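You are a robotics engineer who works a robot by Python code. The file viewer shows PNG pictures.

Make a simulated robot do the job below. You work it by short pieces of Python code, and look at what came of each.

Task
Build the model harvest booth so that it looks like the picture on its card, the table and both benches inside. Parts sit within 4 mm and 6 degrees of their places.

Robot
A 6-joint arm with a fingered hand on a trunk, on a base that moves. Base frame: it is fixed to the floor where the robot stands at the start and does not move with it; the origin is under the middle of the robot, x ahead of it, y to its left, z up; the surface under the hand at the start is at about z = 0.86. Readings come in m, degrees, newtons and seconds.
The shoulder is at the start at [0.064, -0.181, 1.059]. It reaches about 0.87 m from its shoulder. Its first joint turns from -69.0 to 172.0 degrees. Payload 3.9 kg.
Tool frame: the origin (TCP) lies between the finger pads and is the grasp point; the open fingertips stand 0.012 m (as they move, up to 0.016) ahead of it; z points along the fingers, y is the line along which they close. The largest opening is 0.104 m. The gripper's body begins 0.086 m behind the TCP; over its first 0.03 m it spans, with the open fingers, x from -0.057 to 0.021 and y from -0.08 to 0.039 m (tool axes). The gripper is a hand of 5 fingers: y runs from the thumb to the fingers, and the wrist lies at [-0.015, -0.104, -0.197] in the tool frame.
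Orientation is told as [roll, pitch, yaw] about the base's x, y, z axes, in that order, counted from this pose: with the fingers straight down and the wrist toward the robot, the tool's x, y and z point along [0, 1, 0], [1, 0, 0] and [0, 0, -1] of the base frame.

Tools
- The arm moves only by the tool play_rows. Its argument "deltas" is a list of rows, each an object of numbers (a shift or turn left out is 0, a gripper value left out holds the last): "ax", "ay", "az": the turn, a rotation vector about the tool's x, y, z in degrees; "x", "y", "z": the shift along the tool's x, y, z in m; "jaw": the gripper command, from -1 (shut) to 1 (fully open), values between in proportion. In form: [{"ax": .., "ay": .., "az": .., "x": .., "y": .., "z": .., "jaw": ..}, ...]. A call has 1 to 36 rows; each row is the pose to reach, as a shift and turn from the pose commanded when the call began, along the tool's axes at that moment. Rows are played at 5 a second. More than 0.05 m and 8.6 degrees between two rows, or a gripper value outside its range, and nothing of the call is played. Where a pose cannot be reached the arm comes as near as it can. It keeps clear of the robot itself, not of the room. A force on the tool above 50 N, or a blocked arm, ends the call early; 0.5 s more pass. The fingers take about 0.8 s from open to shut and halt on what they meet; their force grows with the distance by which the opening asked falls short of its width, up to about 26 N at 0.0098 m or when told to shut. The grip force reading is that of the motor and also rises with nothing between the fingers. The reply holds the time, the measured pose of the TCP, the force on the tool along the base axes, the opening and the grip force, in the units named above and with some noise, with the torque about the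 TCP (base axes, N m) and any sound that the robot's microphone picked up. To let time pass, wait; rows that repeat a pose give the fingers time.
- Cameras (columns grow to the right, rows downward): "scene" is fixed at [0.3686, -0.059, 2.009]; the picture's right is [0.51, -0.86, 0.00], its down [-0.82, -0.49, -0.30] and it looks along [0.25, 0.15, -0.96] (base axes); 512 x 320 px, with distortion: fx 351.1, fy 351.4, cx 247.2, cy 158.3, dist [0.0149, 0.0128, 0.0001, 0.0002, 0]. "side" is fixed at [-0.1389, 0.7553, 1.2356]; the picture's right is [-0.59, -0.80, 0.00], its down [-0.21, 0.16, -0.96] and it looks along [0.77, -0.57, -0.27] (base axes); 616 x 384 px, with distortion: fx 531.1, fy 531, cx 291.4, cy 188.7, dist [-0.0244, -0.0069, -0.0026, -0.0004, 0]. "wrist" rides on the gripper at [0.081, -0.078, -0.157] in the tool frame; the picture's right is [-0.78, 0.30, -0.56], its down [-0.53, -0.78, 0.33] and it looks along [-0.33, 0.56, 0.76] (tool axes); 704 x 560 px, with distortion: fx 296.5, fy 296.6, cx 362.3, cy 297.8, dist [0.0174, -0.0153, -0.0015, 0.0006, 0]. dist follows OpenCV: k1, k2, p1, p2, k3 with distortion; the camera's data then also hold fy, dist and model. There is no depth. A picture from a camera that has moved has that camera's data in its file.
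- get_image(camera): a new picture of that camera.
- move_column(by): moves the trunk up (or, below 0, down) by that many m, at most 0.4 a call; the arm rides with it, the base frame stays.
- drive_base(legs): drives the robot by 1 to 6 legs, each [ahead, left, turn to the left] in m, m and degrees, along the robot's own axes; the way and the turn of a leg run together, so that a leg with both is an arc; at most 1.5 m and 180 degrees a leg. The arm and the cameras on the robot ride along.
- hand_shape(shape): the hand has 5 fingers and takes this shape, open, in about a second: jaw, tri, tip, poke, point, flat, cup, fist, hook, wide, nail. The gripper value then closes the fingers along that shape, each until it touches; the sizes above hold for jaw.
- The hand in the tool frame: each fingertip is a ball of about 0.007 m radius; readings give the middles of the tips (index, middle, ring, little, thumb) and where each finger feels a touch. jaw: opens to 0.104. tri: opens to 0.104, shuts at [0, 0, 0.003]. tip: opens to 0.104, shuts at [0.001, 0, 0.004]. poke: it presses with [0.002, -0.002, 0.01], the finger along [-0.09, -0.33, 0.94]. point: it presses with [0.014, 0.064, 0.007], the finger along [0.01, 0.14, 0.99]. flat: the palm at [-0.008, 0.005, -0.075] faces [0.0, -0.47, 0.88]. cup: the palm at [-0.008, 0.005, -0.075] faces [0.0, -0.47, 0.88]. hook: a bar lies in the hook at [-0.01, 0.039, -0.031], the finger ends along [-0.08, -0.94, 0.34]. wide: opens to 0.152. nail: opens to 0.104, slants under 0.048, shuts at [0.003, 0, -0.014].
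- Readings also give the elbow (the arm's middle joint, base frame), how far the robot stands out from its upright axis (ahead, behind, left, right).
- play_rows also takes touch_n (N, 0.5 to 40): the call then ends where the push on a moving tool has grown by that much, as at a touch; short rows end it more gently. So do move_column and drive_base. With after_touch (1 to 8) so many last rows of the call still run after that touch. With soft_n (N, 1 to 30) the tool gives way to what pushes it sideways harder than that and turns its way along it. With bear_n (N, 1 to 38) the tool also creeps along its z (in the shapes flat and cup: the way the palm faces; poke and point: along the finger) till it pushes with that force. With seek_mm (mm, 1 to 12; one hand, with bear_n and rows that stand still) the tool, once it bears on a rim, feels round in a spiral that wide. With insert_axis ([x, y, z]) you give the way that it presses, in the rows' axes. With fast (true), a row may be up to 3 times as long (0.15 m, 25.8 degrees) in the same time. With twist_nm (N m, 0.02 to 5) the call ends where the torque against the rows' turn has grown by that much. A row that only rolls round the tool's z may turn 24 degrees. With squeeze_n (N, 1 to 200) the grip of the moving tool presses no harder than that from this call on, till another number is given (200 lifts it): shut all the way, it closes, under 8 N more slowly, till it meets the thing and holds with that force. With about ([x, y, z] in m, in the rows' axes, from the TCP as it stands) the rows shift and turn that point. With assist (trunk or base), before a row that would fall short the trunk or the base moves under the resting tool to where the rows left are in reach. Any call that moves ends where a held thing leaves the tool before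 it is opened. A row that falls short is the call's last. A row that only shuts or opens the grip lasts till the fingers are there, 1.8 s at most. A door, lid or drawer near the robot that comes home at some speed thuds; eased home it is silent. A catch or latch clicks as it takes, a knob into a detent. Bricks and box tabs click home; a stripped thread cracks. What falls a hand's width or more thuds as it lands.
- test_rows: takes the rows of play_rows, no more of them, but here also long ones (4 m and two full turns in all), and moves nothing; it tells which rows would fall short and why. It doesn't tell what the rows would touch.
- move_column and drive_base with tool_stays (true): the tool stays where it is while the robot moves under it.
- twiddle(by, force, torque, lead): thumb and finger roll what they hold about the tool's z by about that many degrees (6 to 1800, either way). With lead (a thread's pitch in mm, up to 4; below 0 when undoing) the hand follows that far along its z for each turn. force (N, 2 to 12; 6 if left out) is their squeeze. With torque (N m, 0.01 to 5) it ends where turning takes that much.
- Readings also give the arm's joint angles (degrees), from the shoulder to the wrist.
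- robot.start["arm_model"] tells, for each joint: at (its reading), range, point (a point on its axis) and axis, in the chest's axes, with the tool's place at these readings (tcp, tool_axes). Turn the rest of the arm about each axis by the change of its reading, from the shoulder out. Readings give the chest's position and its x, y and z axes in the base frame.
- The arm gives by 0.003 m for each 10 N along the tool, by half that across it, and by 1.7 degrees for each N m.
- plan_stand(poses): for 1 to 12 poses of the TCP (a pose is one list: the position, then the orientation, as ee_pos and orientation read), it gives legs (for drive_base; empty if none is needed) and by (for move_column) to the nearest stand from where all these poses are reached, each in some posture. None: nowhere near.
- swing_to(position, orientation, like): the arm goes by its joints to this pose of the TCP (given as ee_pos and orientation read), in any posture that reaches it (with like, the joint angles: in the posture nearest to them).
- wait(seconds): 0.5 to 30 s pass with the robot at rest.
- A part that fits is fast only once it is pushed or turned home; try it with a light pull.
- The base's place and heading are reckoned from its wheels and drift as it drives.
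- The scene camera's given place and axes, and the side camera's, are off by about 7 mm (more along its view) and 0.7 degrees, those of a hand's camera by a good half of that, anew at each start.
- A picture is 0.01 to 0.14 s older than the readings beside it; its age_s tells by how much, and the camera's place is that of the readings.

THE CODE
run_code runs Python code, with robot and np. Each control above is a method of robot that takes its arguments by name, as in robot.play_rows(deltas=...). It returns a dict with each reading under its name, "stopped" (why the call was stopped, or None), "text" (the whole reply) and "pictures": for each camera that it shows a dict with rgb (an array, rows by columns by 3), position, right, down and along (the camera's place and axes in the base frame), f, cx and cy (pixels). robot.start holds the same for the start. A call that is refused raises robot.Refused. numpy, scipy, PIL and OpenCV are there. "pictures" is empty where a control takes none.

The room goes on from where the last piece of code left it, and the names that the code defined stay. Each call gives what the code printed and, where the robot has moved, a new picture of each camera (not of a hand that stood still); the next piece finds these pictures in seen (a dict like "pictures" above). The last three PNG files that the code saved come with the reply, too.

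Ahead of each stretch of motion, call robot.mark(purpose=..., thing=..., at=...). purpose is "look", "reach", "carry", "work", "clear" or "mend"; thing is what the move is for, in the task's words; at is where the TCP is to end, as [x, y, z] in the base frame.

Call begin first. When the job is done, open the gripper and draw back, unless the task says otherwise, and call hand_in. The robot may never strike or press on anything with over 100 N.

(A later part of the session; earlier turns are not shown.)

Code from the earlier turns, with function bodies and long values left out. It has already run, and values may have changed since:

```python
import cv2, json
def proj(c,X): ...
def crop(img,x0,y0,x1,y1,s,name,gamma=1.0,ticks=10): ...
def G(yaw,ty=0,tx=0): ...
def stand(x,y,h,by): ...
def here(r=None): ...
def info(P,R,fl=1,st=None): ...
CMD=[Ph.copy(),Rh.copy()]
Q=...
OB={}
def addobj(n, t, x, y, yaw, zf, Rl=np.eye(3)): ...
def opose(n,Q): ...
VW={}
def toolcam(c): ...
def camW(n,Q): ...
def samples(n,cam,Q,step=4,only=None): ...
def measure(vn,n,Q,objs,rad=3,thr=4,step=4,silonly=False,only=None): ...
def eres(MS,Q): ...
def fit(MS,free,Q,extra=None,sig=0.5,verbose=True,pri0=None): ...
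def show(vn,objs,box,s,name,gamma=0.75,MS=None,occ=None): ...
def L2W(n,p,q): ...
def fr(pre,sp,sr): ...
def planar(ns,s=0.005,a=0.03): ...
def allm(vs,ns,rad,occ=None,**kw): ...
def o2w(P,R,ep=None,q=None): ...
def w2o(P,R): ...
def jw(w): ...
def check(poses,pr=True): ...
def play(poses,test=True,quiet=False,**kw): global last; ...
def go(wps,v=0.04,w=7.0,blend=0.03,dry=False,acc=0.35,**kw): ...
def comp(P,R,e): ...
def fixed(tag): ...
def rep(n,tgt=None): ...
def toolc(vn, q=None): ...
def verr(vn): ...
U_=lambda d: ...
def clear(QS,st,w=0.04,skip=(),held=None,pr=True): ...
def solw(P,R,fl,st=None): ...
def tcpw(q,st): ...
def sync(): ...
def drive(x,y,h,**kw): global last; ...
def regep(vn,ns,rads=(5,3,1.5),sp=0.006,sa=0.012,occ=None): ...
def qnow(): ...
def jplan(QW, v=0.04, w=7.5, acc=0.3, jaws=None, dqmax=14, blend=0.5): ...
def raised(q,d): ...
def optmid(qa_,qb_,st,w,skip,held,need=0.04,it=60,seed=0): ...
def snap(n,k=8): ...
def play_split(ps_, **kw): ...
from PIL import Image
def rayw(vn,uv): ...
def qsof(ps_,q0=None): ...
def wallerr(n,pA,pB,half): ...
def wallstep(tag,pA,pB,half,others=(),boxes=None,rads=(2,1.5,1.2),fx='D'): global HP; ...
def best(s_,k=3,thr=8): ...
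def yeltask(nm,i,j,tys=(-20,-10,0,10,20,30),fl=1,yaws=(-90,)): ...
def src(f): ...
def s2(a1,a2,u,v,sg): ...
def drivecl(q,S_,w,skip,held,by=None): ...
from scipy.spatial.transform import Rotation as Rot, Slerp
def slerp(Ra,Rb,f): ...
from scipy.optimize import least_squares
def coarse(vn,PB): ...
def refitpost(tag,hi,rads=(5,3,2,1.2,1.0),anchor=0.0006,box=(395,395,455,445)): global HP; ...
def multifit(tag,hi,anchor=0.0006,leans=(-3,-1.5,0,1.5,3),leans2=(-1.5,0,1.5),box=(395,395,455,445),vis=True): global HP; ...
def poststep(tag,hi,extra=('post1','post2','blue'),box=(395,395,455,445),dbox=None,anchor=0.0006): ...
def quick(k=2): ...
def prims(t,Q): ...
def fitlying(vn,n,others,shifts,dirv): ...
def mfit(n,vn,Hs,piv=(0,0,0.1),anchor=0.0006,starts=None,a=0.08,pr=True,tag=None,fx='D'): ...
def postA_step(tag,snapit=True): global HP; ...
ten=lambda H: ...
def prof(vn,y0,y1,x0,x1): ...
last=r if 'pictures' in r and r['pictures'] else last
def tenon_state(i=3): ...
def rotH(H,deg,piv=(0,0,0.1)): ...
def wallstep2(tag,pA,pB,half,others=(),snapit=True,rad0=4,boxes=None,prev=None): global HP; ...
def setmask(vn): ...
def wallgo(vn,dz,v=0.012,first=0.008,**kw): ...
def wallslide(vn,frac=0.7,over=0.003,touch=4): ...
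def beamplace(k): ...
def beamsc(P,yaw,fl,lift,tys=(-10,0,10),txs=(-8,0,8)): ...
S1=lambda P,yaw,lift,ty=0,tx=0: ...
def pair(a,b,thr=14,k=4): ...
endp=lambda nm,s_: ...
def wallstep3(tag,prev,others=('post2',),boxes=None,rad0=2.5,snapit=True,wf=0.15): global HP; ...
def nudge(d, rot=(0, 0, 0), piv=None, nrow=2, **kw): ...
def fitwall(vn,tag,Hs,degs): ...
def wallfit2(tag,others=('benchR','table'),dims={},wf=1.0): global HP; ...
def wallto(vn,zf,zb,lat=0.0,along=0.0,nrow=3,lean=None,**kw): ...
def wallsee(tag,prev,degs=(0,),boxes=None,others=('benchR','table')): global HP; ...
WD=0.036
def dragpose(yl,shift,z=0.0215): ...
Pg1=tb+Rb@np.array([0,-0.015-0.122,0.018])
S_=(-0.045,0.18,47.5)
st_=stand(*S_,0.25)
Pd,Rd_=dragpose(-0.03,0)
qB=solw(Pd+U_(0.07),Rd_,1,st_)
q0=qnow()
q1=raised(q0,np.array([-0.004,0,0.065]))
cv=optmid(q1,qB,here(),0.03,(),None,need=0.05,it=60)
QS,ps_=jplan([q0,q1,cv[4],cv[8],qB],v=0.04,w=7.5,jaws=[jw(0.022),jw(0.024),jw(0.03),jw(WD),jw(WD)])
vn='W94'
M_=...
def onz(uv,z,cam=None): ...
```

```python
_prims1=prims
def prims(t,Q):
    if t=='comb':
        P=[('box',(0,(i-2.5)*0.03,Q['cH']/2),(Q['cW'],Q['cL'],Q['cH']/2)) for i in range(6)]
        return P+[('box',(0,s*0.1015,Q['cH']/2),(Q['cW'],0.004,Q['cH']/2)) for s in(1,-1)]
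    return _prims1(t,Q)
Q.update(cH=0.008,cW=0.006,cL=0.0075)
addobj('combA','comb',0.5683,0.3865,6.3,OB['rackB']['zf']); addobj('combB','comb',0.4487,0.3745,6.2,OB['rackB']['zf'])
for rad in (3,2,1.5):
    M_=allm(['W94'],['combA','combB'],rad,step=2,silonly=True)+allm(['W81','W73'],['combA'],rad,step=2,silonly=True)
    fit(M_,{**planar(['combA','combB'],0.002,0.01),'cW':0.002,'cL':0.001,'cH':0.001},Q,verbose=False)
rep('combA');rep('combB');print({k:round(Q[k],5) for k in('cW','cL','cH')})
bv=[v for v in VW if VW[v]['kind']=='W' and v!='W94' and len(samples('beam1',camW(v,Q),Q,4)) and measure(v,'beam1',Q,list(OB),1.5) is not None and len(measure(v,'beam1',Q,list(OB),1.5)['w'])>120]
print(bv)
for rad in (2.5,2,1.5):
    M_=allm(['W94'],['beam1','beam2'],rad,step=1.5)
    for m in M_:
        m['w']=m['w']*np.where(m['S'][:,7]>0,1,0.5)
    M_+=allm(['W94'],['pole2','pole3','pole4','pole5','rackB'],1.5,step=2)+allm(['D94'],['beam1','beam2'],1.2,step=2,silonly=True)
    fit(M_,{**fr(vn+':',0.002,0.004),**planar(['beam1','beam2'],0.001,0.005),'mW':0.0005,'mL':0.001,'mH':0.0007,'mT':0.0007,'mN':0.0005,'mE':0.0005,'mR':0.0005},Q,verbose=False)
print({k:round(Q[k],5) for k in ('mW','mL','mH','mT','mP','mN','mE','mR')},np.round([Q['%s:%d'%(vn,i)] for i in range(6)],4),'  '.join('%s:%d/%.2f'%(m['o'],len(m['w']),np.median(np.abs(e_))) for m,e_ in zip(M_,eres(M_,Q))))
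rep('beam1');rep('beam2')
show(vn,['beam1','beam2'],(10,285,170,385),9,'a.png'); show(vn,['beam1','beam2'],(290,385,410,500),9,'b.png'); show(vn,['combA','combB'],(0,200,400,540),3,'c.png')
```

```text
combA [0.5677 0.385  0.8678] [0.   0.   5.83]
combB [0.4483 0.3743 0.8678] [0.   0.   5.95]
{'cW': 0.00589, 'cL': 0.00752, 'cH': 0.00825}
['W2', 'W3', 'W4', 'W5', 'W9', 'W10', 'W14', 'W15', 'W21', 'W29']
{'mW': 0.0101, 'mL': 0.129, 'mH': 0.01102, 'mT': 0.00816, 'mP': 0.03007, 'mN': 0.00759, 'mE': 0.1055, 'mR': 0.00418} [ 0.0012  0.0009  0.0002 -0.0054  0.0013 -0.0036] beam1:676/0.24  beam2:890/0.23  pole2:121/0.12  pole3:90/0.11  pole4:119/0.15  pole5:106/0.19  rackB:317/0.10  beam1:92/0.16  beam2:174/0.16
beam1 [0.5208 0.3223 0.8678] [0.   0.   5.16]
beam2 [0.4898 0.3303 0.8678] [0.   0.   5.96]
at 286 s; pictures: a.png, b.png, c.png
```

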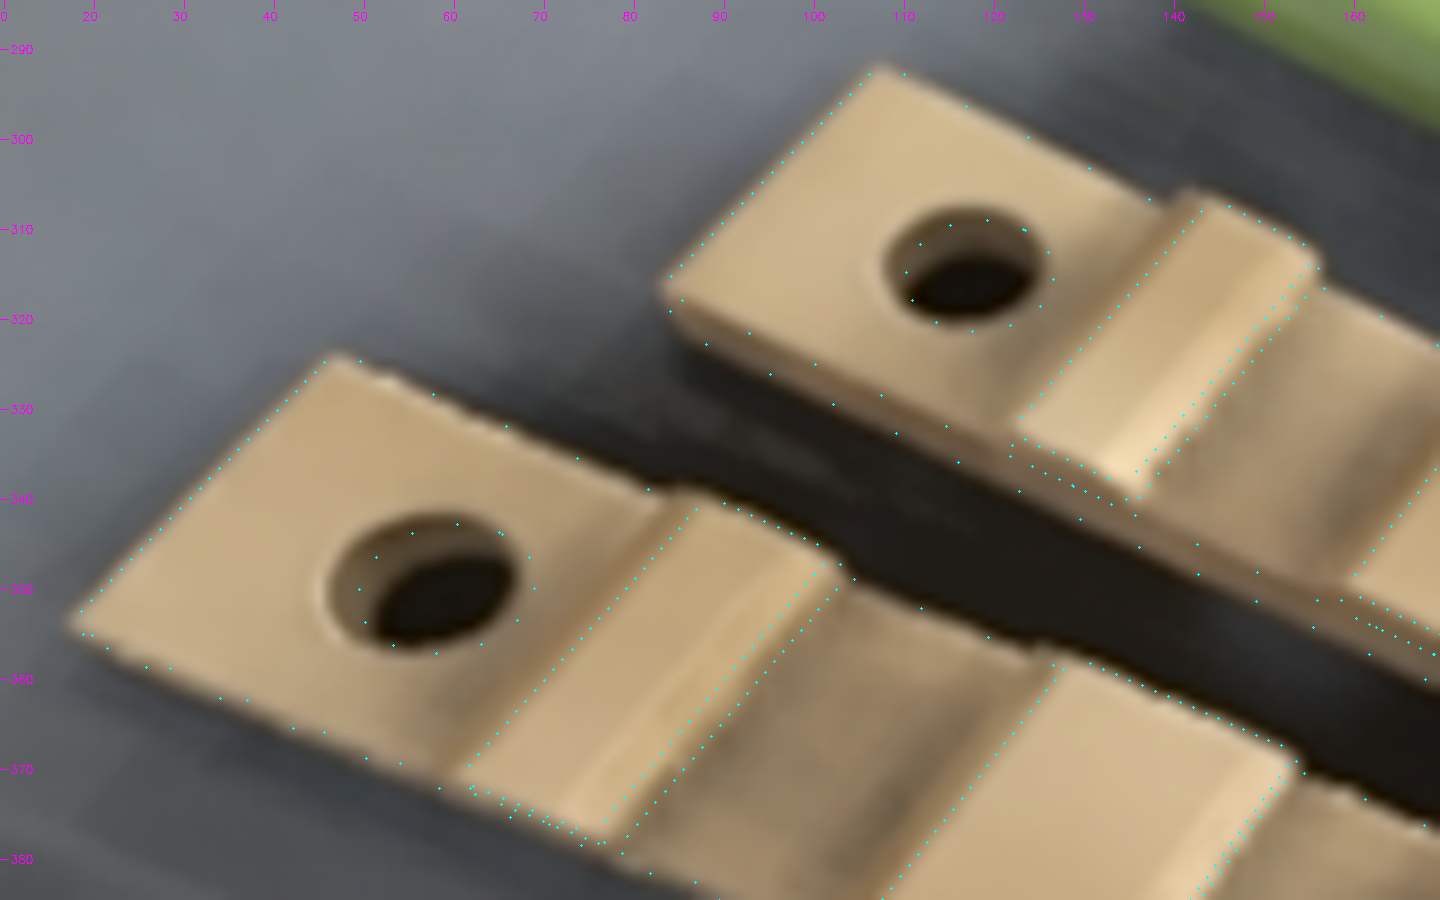

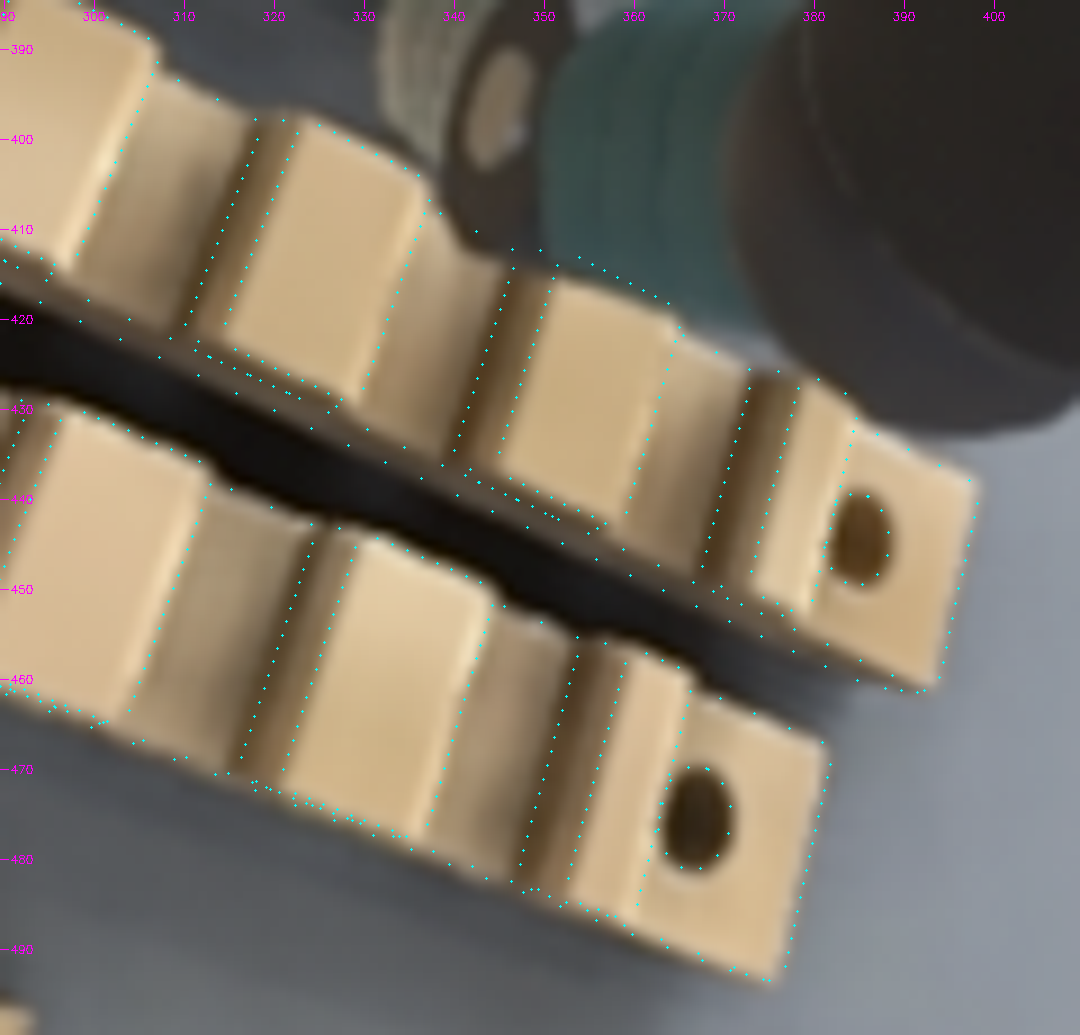

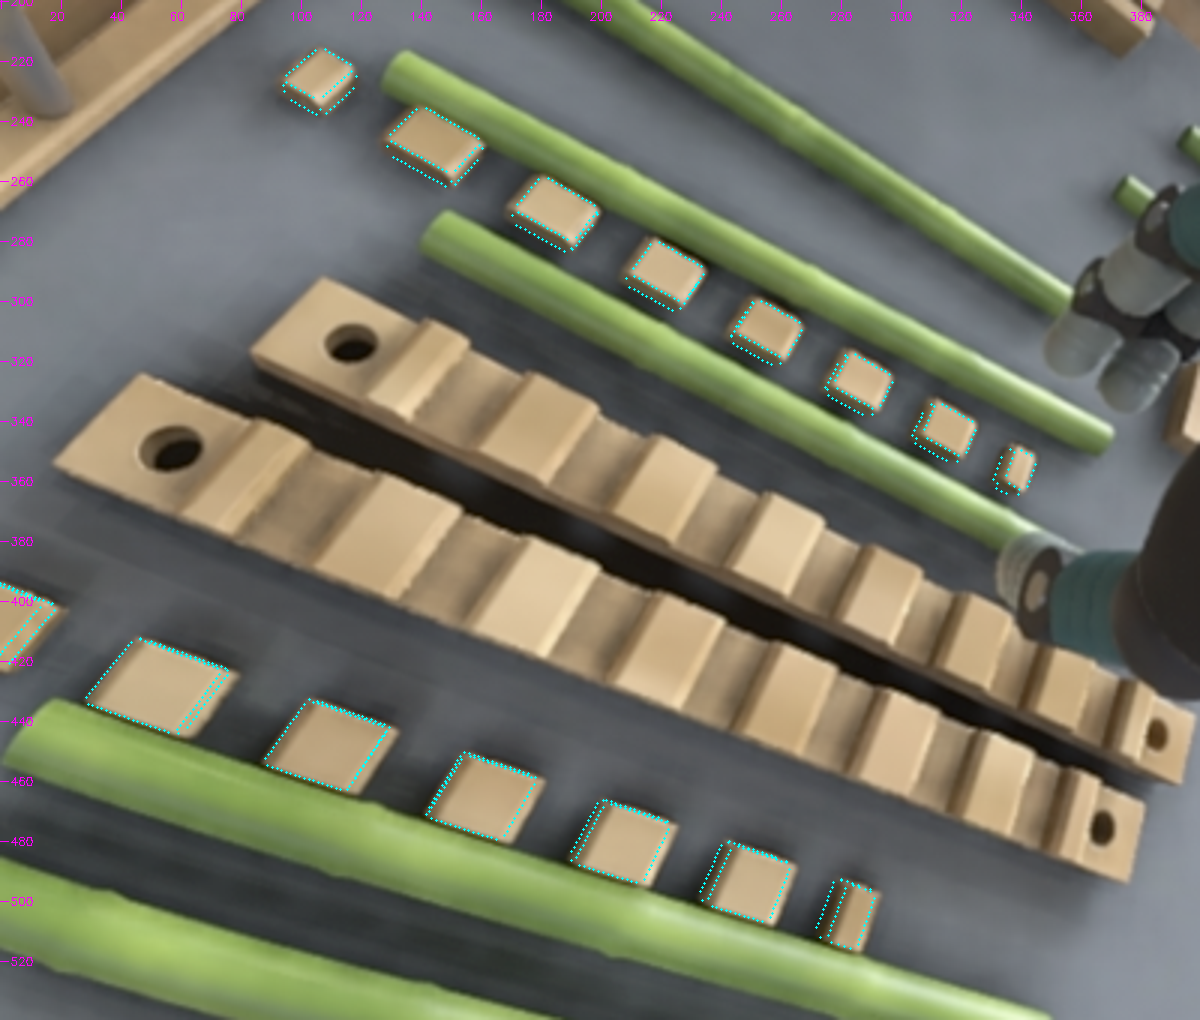

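```python
sv=dict(Q)
def scorem(M_):
    e_=np.concatenate(eres(M_,Q)); w_=np.concatenate([m['w'] for m in M_]); return float((w_*np.exp(-e_**2/0.32)).sum())
outs=[]
for mH,mT in ((0.011,0.008),(0.012,0.007),(0.012,0.008),(0.013,0.007),(0.013,0.008)):
    Q.update(sv); Q['mH']=mH; Q['mT']=mT
    for rad in (1.5,1.5,1.2):
        M_=allm(['W94'],['beam1','beam2'],rad,step=1.5)
        for m in M_:
            k=prims('beam',Q); isd=np.array([k[int(i)][0]=='disc' for i in m['S'][:,0]]) if m['S'][:,0].max()<len(k) else None
            if isd is not None: m['w']=m['w']*np.where(isd,3,1)
        M_+=allm(['W94'],['pole2','pole3','pole4','pole5','rackB'],1.5,step=2)+allm(['D94'],['beam1','beam2'],1.2,step=2,silonly=True)
        fit(M_,{**fr(vn+':',0.002,0.004),**planar(['beam1','beam2'],0.001,0.005),'mW':0.0003,'mL':0.001,'mH':0.0002,'mT':0.0003,'mN':0.0005,'mE':0.0005,'mR':0.0005},Q,verbose=False)
    s_=scorem(allm(['W94'],['beam1','beam2'],1.0,step=1.5)); outs.append((s_,dict(Q)))
    print(round(s_),{k:round(Q[k],5) for k in ('mW','mL','mH','mT','mN','mE','mR')},np.round([Q['%s:%d'%(vn,i)] for i in range(6)],4))
print(M_[0]['S'][:3])
Q.update(max(outs,key=lambda o:o[0])[1])
show(vn,['beam1','beam2'],(10,285,170,385),9,'a.png'); show(vn,['beam1','beam2'],(290,385,410,500),9,'b.png')
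```

```text
921 {'mW': 0.01011, 'mL': 0.12894, 'mH': 0.01127, 'mT': 0.00786, 'mN': 0.00761, 'mE': 0.10549, 'mR': 0.00421} [ 0.0011  0.0007  0.0001 -0.0043  0.001  -0.0035]
920 {'mW': 0.01009, 'mL': 0.12872, 'mH': 0.01151, 'mT': 0.00781, 'mN': 0.00765, 'mE': 0.10535, 'mR': 0.00424} [ 0.0009  0.0012 -0.     -0.0056  0.0004 -0.0039]
920 {'mW': 0.01009, 'mL': 0.12871, 'mH': 0.01151, 'mT': 0.00781, 'mN': 0.00765, 'mE': 0.10535, 'mR': 0.00424} [ 0.0009  0.0012 -0.0001 -0.0056  0.0004 -0.0039]
917 {'mW': 0.01007, 'mL': 0.12852, 'mH': 0.01174, 'mT': 0.00774, 'mN': 0.00768, 'mE': 0.10524, 'mR': 0.00422} [ 0.0008  0.0017 -0.0002 -0.0069 -0.0001 -0.0043]
916 {'mW': 0.01007, 'mL': 0.12851, 'mH': 0.01174, 'mT': 0.00775, 'mN': 0.00769, 'mE': 0.10523, 'mR': 0.00422} [ 0.0008  0.0017 -0.0002 -0.0069 -0.0001 -0.0043]
[[ 0.     -0.887   1.      1.      2.      0.      0.      1.    ]
 [ 0.     -0.7983  1.      1.      2.      0.      0.      1.    ]
 [ 0.     -0.7096  1.      1.      2.      0.      0.      1.    ]]
at 286 s; pictures: a.png, b.png
```

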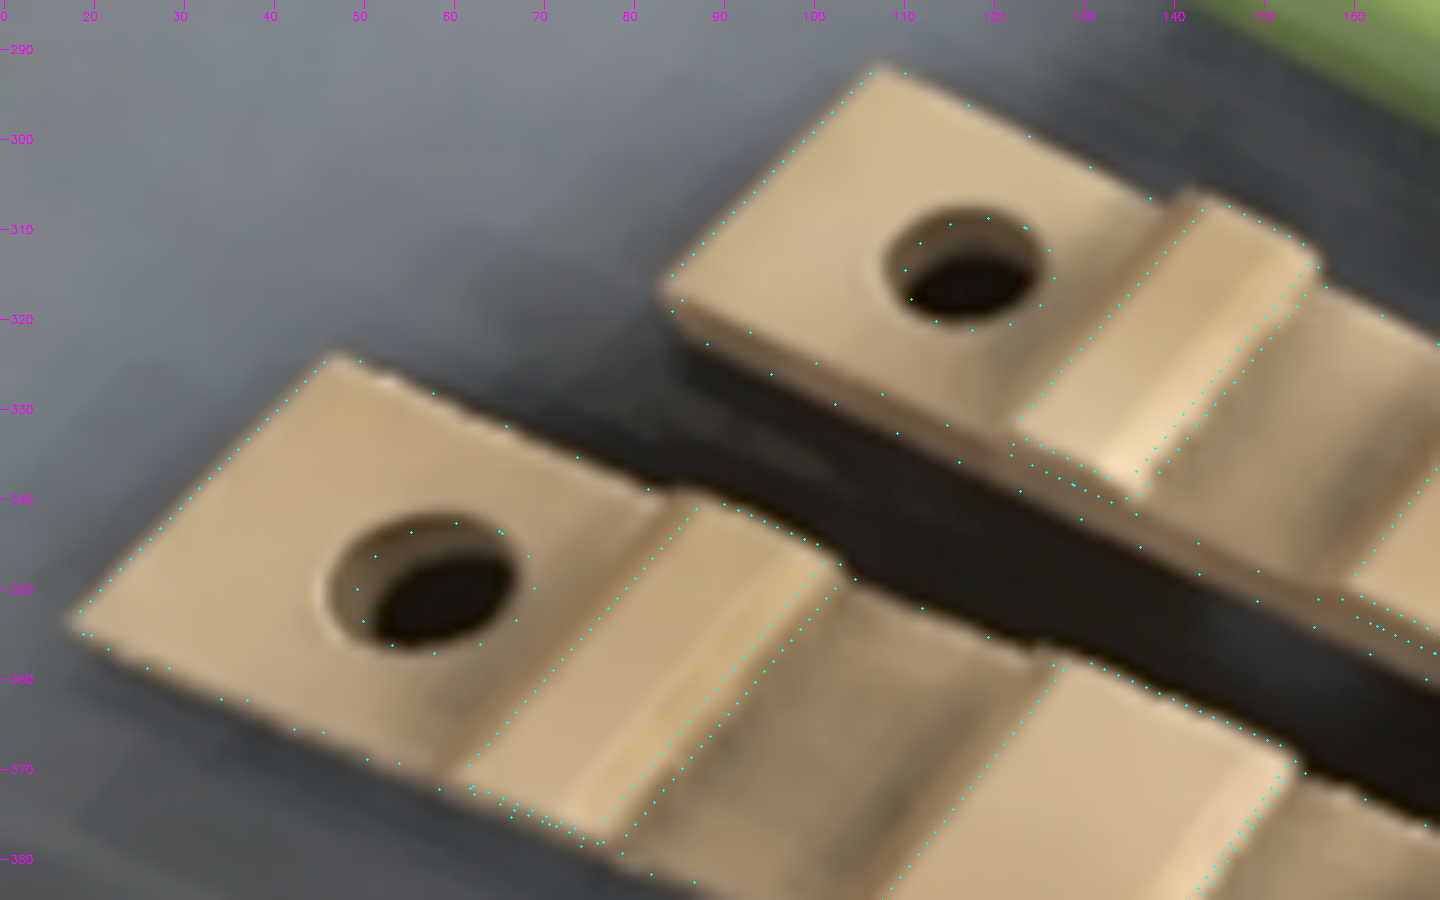

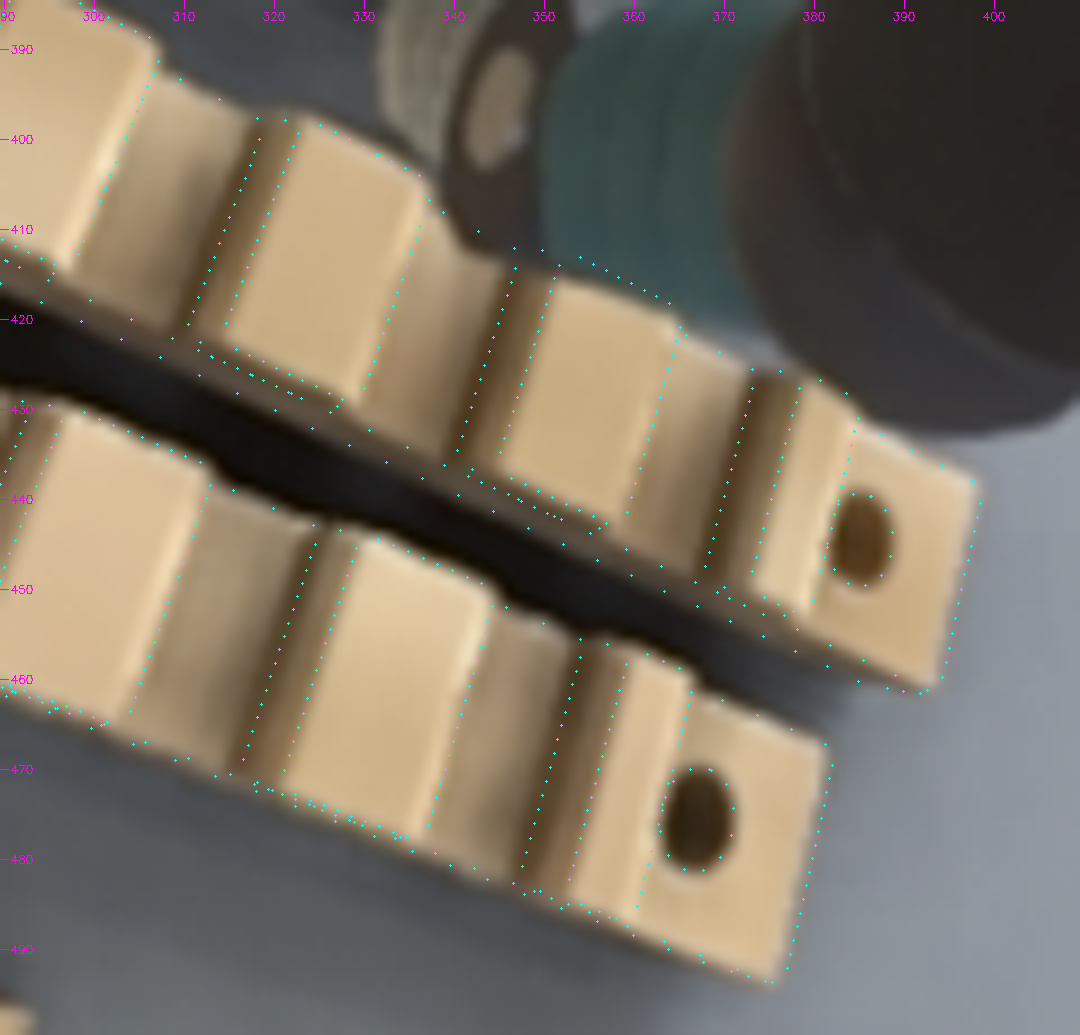

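```python
def subm(m,keep): return {k:(v[keep] if isinstance(v,np.ndarray) else v) for k,v in m.items()}
def beamm(vn,nm,rad,step=1.0,wd=3,silonly=False):
    m=measure(vn,nm,Q,list(OB),rad,step=step,silonly=silonly)
    if m is None: return []
    pi=m['S'][:,0].astype(int); alongy=np.abs(m['S'][:,5])>1e-6
    keep=(pi==0)|(pi>=9)|(alongy&(m['S'][:,3]>0)&(m['S'][:,7]>0)&(np.abs(m['S'][:,2])<0.7))
    m=subm(m,keep); pi=pi[keep]; alongy=alongy[keep]
    m['w']=m['w']*np.where(pi>=9,wd,np.where(alongy,0.6,1.5)); return [m]
outs=[]; sv=dict(Q)
for mH in (0.011,0.012,0.013):
    Q.update(sv); Q['mH']=mH
    for rad in (2.5,1.5,1.2):
        M_=beamm('W94','beam1',rad)+beamm('W94','beam2',rad)+allm(['W94'],['pole2','pole3','pole4','pole5','rackB'],1.5,step=2)+allm(['D94'],['beam1','beam2'],1.2,step=2,silonly=True)
        sd=fit(M_,{**fr(vn+':',0.002,0.004),**planar(['beam1','beam2','pole2','pole3','pole4'],0.001,0.005),'mW':0.0003,'mL':0.001,'mH':0.001,'mT':0.0005,'mR':0.0005},Q,verbose=False)
    s_=scorem(beamm('W94','beam1',1.0)+beamm('W94','beam2',1.0)); outs.append((s_,dict(Q)))
    print(round(s_),{k:round(Q[k],5) for k in ('mW','mL','mH','mT','mN','mE','mR')},np.round([Q['%s:%d'%(vn,i)] for i in range(6)],4))
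Q.update(max(outs,key=lambda o:o[0])[1]); rep('beam1'); rep('beam2')
show(vn,['beam1','beam2'],(10,285,170,385),9,'a.png'); show(vn,['beam1','beam2'],(290,385,410,500),9,'b.png')
```

```text
497 {'mW': 0.01005, 'mL': 0.1278, 'mH': 0.01117, 'mT': 0.00805, 'mN': 0.00761, 'mE': 0.10549, 'mR': 0.0044} [ 0.0009 -0.0014 -0.0007  0.0006 -0.001  -0.0007]
497 {'mW': 0.01005, 'mL': 0.1278, 'mH': 0.01117, 'mT': 0.00805, 'mN': 0.00761, 'mE': 0.10549, 'mR': 0.0044} [ 0.0009 -0.0014 -0.0007  0.0006 -0.001  -0.0007]
497 {'mW': 0.01005, 'mL': 0.1278, 'mH': 0.01119, 'mT': 0.00805, 'mN': 0.00761, 'mE': 0.10549, 'mR': 0.0044} [ 0.0009 -0.0014 -0.0007  0.0005 -0.001  -0.0008]
beam1 [0.521  0.3226 0.8678] [0.   0.   5.21]
beam2 [0.4899 0.3305 0.8678] [0.   0.   6.11]
at 286 s; pictures: a.png, b.png
```

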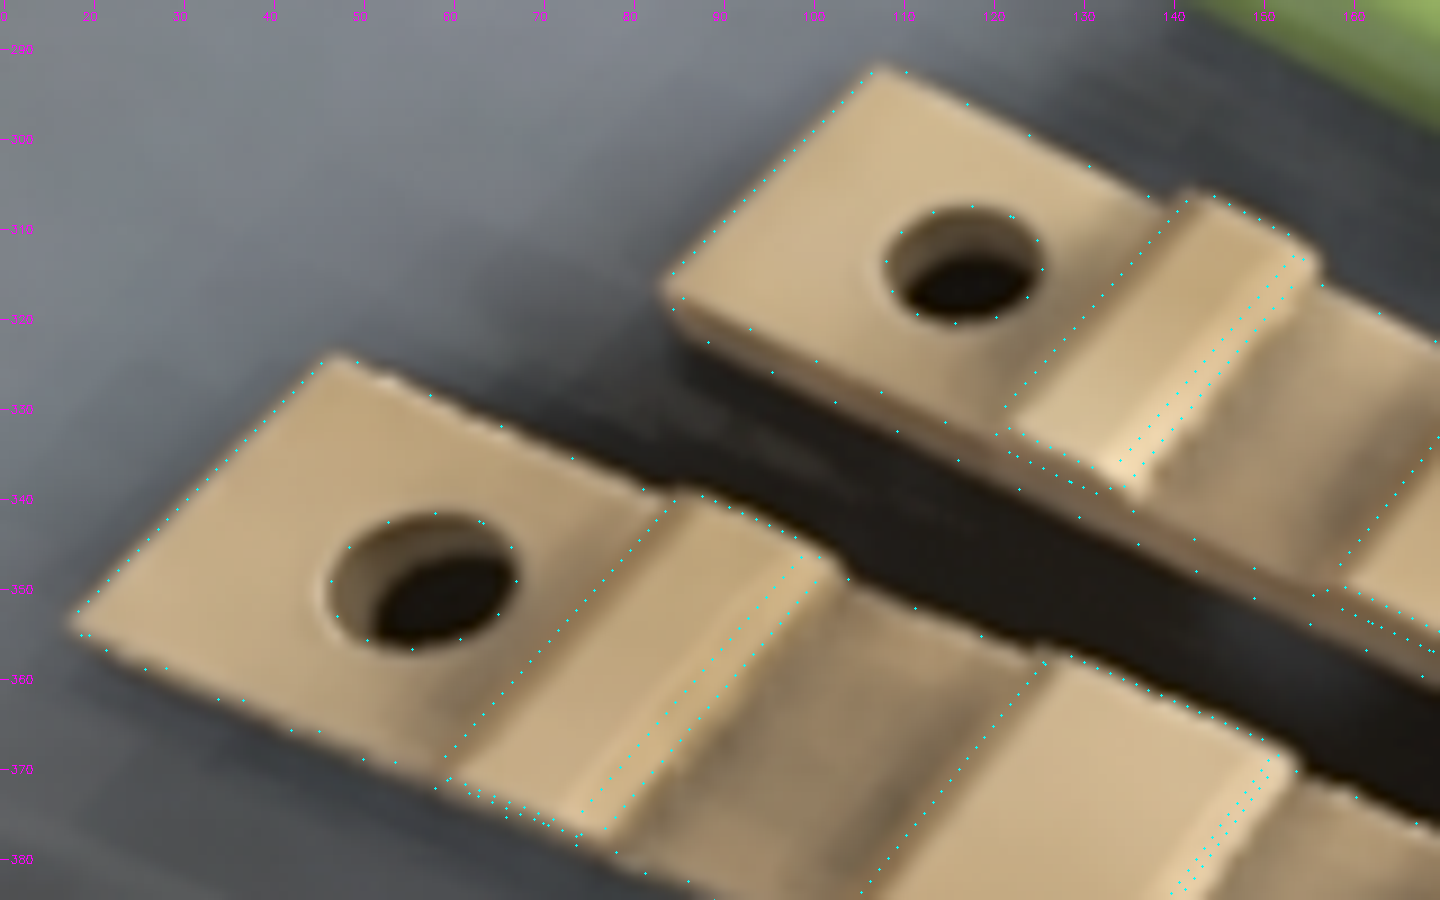

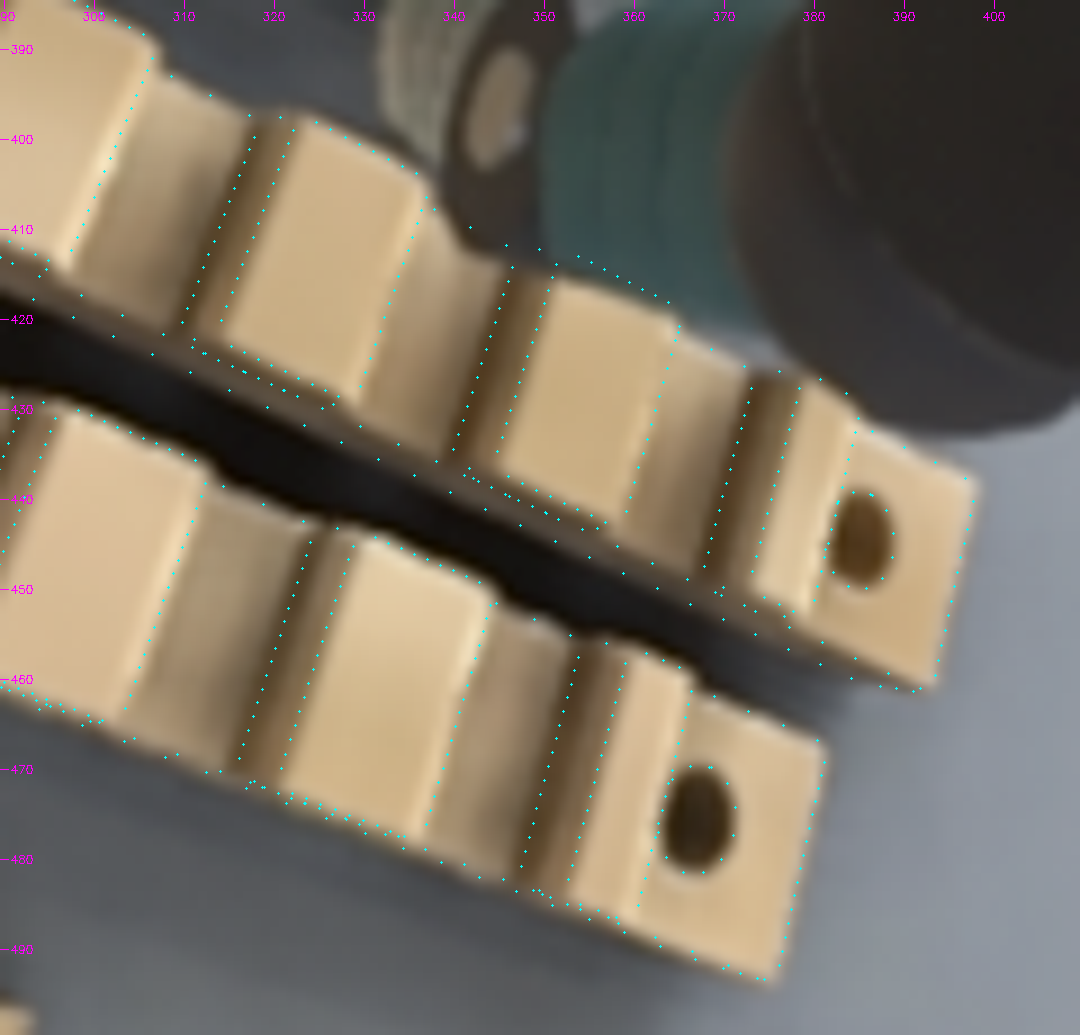

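```python
Rb,tb=opose('beam1',Q); yb=np.degrees(np.arctan2(Rb[1,0],Rb[0,0])); e94=verr('W94'); print(e94[0]*1000,np.degrees(Rot.from_matrix(e94[1]).as_rotvec()))
th=np.array(last['fingertips'][4]); Rdg=G(yb,0,-4)
dp=lambda yl,sh,z:comp(tb+Rb@np.array([0,yl-sh,z])-Rdg@th,Rdg,e94)
psA=go([dp(-0.030,0,0.040),dp(-0.030,0,0.022)],v=0.014,dry=True,blend=0.008)
sv_=[CMD[0].copy(),CMD[1].copy()]; CMD[0],CMD[1]=psA[-1][0],psA[-1][1]
psB=go([dp(-0.030,0.124,0.022)],v=0.012,dry=True)
CMD[0],CMD[1]=sv_
clear(qsof(psA+psB),here(),WD,skip=('beam1',)); print(len(psA),len(psB))
for k_,tp in enumerate(last['fingertips']): print(k_,(o2w(*psA[-1][:2])[0]+e94[0]+Rdg@np.array(tp)-[0,0,Q['zt']]).round(4))
```

```text
[ 1.8768  0.6133 -0.0245] [-0.0055 -0.0795 -0.0653]
rows 7 margin 16 slack 0.167 elbow z 1.009 max dq 3 err 0.0000 end q [  9.  12.   0.  96. -16. -75.  45.]
rows 13 margin 16 slack 0.169 elbow z 1.009 max dq 15 err 0.0000 end q [-11.  37.   0. 107.   2. -69.  59.]
  clear {'thumb': (0.009, 'beam2', 12), 'fing': (0.009, 'pole3', 14), 'ring': (0.03, 'pole3', 6)}
7 13
0 [0.5729 0.3047 0.0251]
1 [0.5755 0.2874 0.0252]
2 [0.5404 0.2689 0.0833]
3 [0.5401 0.2575 0.0894]
4 [0.5237 0.2927 0.022 ]
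at 286 s; pictures: none, as the robot has not moved
```

```python
robot.mark(purpose='reach',thing='first beam',at=[float(x) for x in psA[-1][0]])
r=play(psA,quiet=True); print(r['ee_pos'],r['ft_force'],r.get('touch'))
robot.mark(purpose='work',thing='first beam',at=[float(x) for x in psB[-1][0]])
r=play(psB)
snap('W95'); fixed('95'); setmask('W95')
Q['beam1.x'],Q['beam1.y']=[float(x) for x in (tb+Rb@np.array([0,-0.1225,0]))[:2]]
for i in range(6): Q['W95:%d'%i]=Q['W94:%d'%i]
show('W95',['beam1','beam2','pole3','pole2'],(0,150,600,560),3,'a.png')
```

```text
[0.5553, 0.2815, 0.9018] [-1.2, 1.2, 10.5] [None, None, None, None, [-0.006, -0.0278, 0.0111]]
{'stopped': None, 'clock': 292.0, 'ee_pos': [0.5644, 0.1567, 0.8961], 'orientation': [0.1, -3.8, 4.3], 'ft_force': [0.3, -0.5, 0.8], 'torque': [0.0, 0.01, 0.01], 'gripper_width': 0.0341, 'grasp_force': 0.0}
fingertips: [[0.0079, 0.0244, 0.0042], [-0.0096, 0.0254, 0.0042], [-0.0248, -0.0071, -0.0563], [-0.0362, -0.008, -0.0625], [0.0007, -0.0257, 0.0035]]
joints allow a turn about the tool's z of: [80.0, -150.0]
at 292 s; pictures: scene, wrist, side, a.png
```

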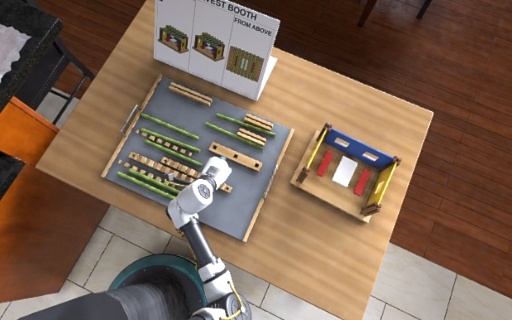

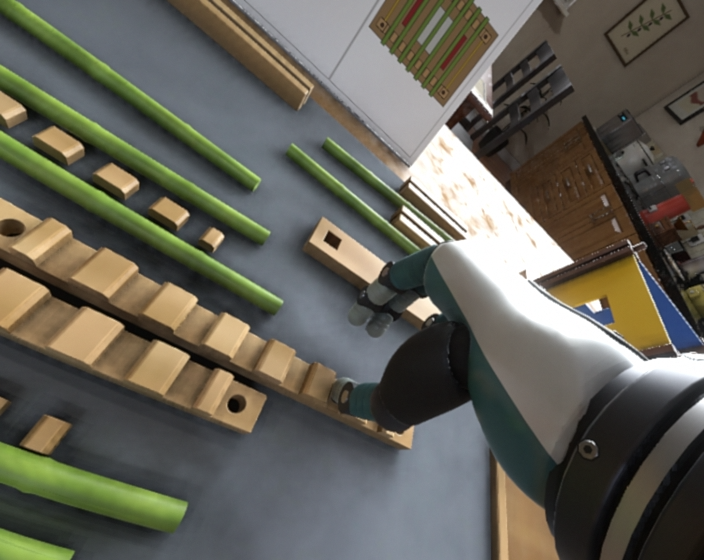

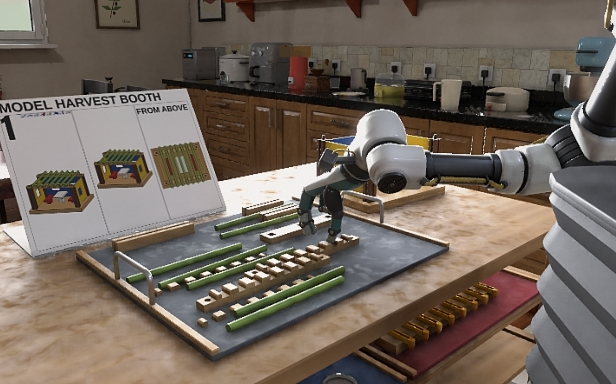

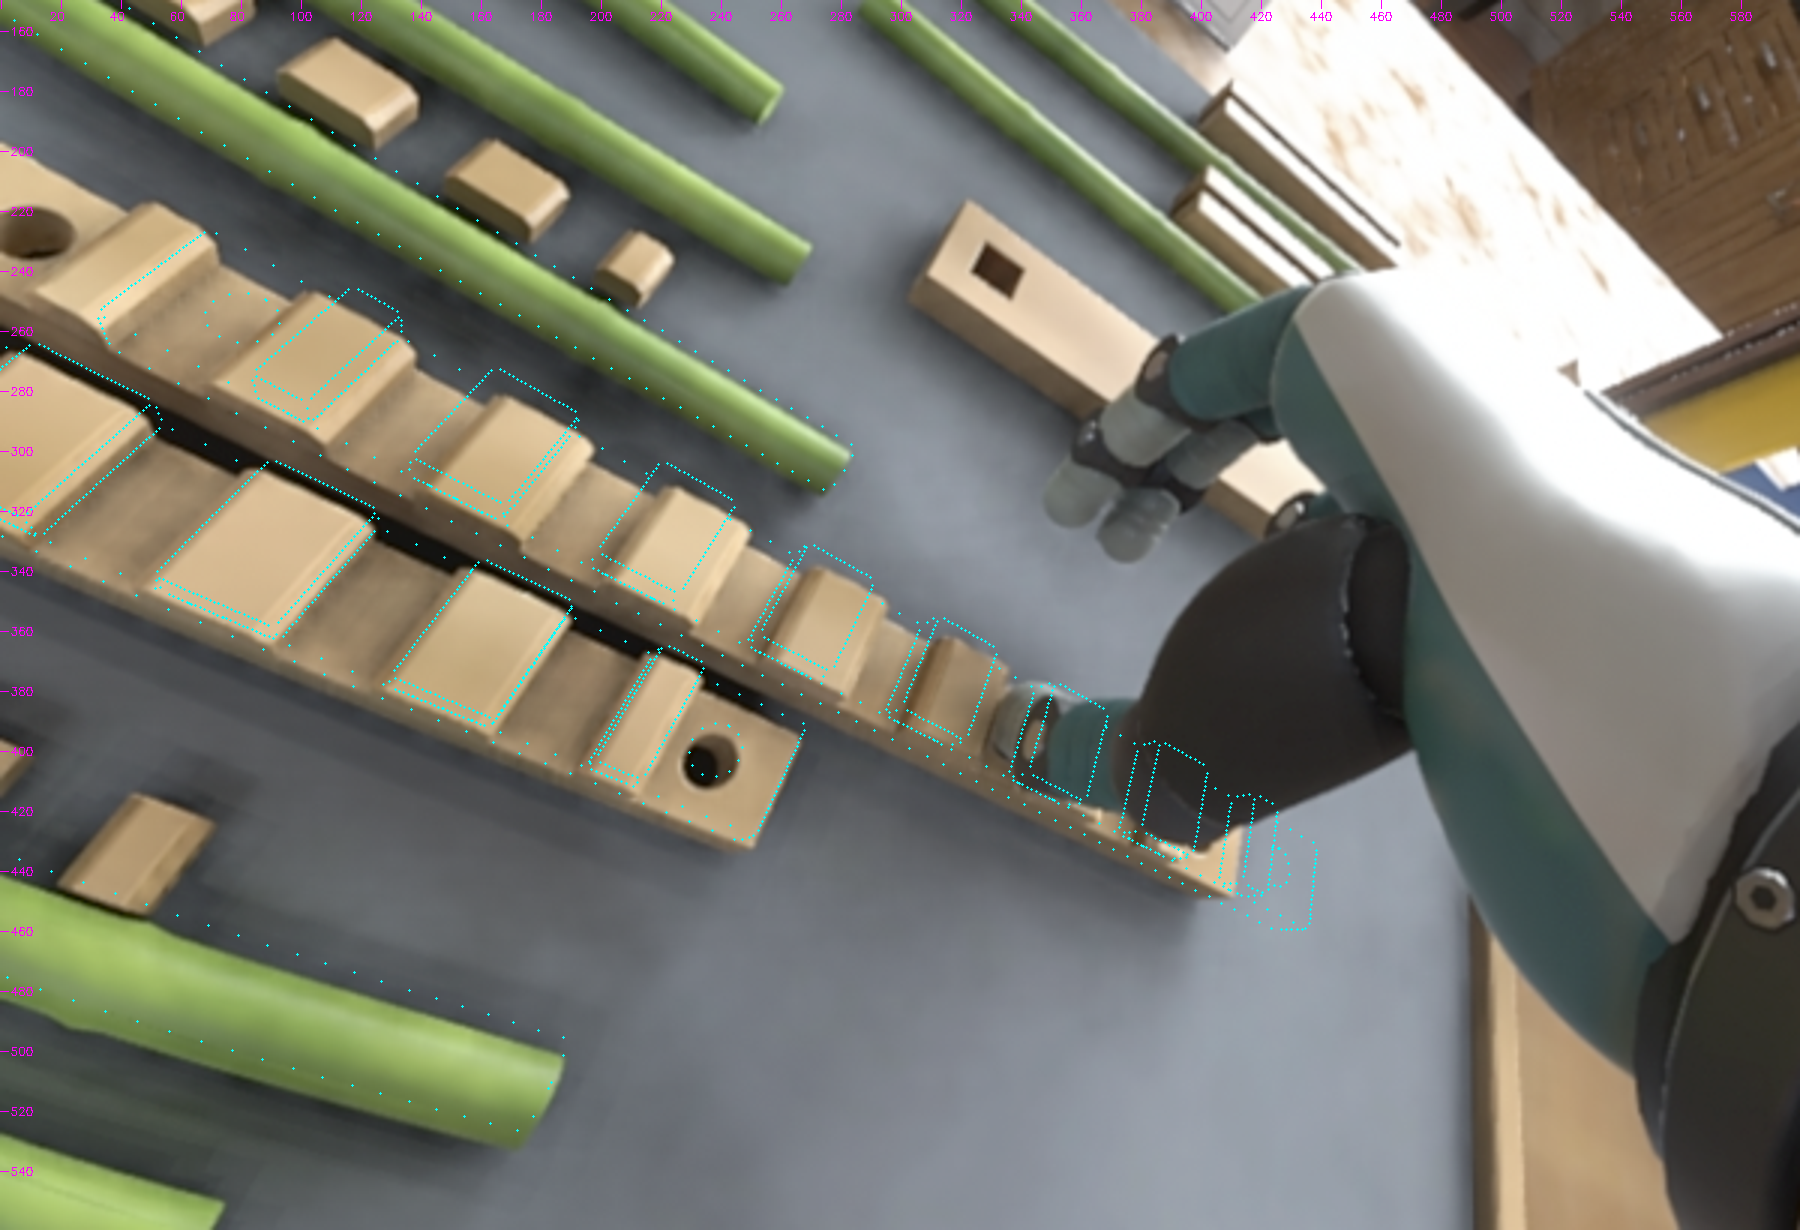

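```python
print(psA[-1][0],psB[-1][0])
vn='W95'
for rad in (5,3,2,1.5):
    M_=allm([vn],['pole2','pole3','pole4','pole5','combA','rackYN','pole6'],rad,step=2,silonly=rad>2); fit(M_,fr(vn+':',0.003,0.006),Q,verbose=False)
print(np.round([Q['%s:%d'%(vn,i)] for i in range(6)],4),'  '.join('%s:%d/%.2f'%(m['o'],len(m['w']),np.median(np.abs(e_))) for m,e_ in zip(M_,eres(M_,Q))))
def beampts(vn,nm,PB):
    ks=[nm+'.'+k for k in 'xya']; x0=np.array([Q[k] for k in ks]); c=camW(vn,Q)
    def f(x):
        q=dict(Q); q.update(zip(ks,x)); return np.concatenate([np.ravel(proj(c,np.array([L2W(nm,p,q)])))-uv for p,uv in PB])
    s=least_squares(f,x0,x_scale=0.01); Q.update(zip(ks,map(float,s.x))); print(s.fun.round(1))
beampts(vn,'beam1',[((0,Q['pb'],Q['mH']),(10,227)),((-Q['mW'],-Q['mL'],0),(411,448))])
for rad in (3,2,1.5):
    M_=beamm(vn,'beam1',rad)+beamm(vn,'beam2',rad)+allm([vn],['pole2','pole3','pole4','pole5','combA','rackYN'],1.5,step=2)+allm(['D95'],['beam1','beam2'],1.2,step=2,silonly=True)
    fit(M_,{**fr(vn+':',0.003,0.006),**planar(['beam1'],0.003,0.02),**planar(['beam2'],0.001,0.005)},Q,verbose=False)
rep('beam1'); rep('beam2')
P,R=toolc(vn); Rb1,tb1=opose('beam1',Q); print('thumb in beam1',Rb1.T@(P+R@np.array(last['fingertips'][4])-tb1),'beam2 end in beam1',Rb1.T@(L2W('beam2',(Q['mW'],-Q['mL'],0),Q)-tb1), verr(vn)[0])
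show('W95',['beam1','beam2','pole3','pole2'],(0,150,480,560),3,'a.png')
```

```text
[0.5558 0.2811 0.8954] [0.5647 0.1574 0.8954]
[ 0.0017 -0.0009 -0.0021  0.0023 -0.008  -0.0008] pole2:38/0.14  pole3:82/0.25  pole4:82/0.18  pole5:63/0.20  combA:258/0.29  rackYN:104/0.26  pole6:61/0.86
[ 2.2  3.3 -8.9 -1.5]
beam1 [0.5285 0.2268 0.8678] [0.   0.   5.89]
beam2 [0.4895 0.3309 0.8678] [0.  0.  6.2]
thumb in beam1 [ 0.0011 -0.0583  0.0218] beam2 end in beam1 [-0.0174 -0.0202  0.    ] [ 0.0024  0.0001 -0.0005]
at 292 s; pictures: a.png
```

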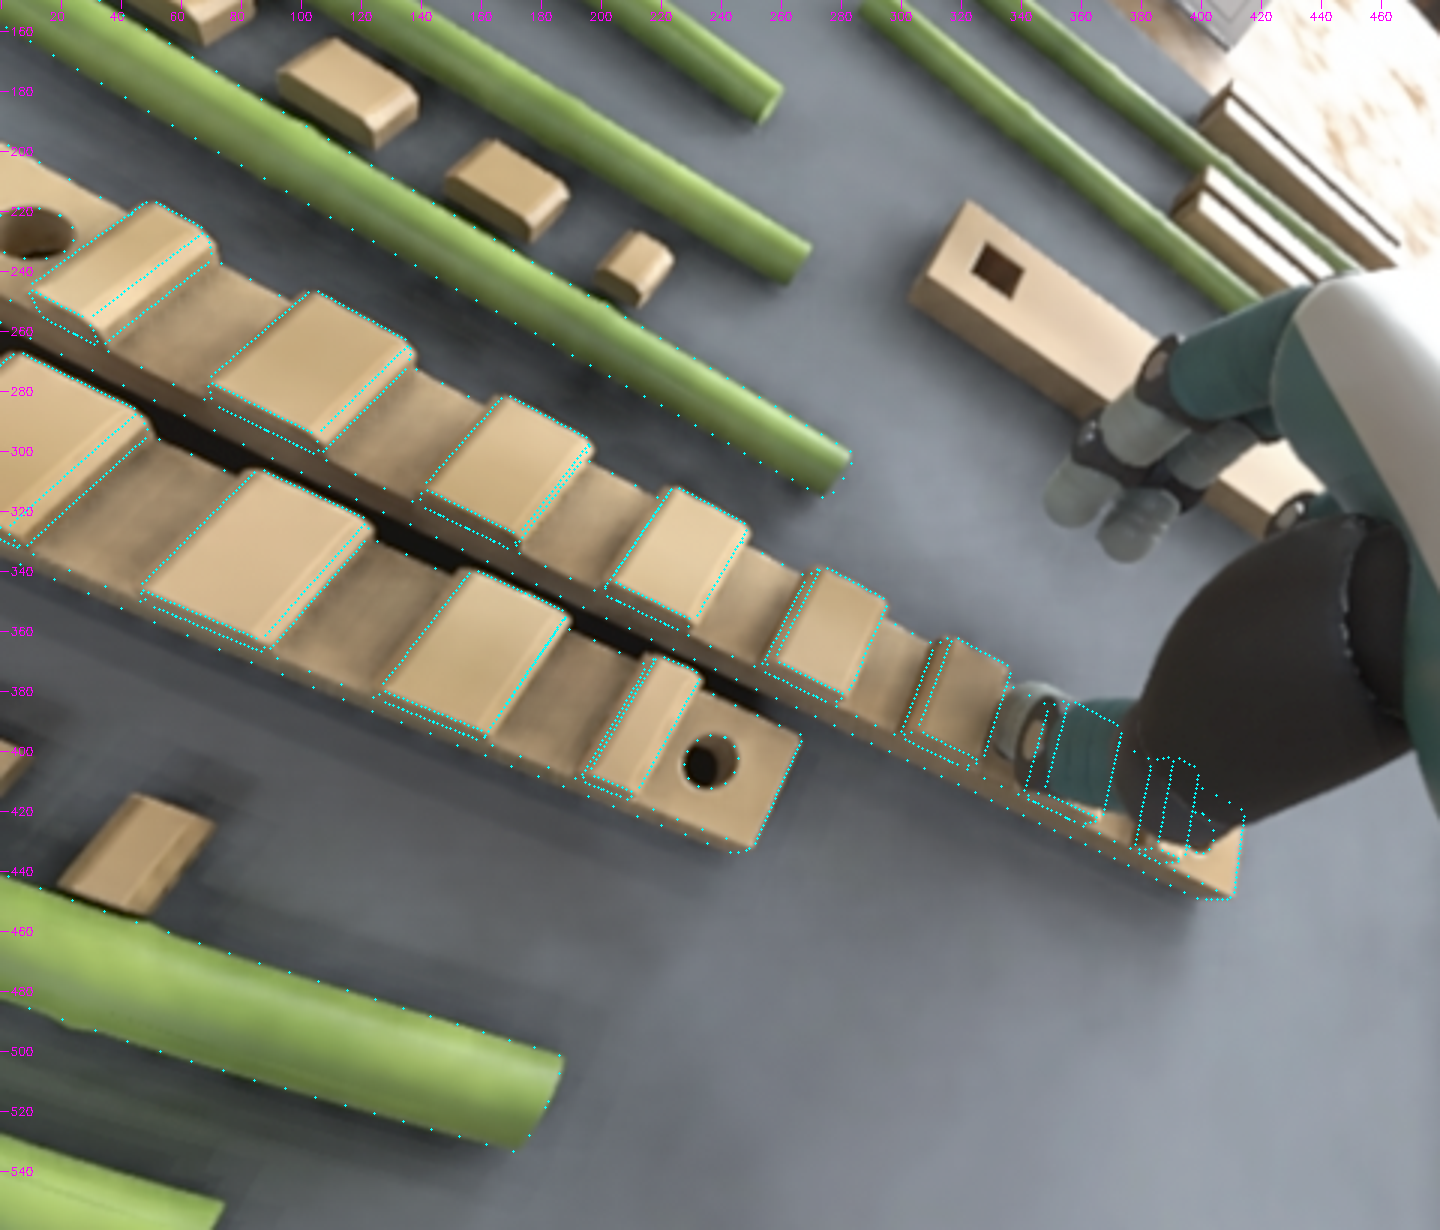

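```python
def tipsover(vn,box,s,name,r=0.007):
    c=VW[vn]['c']; im=crop(c['rgb'],*box,s,None,0.7,10); tc=toolcam(c)
    for tp in VW[vn]['tips']:
        u,v=np.ravel(proj(tc,np.array([tp]))); rr=r*296.5/np.linalg.norm(np.array(tp)-tc['position'])
        cv2.circle(im,(int((u-box[0]+.5)*s),int((v-box[1]+.5)*s)),int(rr*s),(255,255,0),1)
    Image.fromarray(im).save(name)
tipsover('W95',(320,290,410,420),8,'a.png'); tipsover('W94',(320,290,410,420),8,'b.png')
```

```text
at 292 s; pictures: a.png, b.png
```

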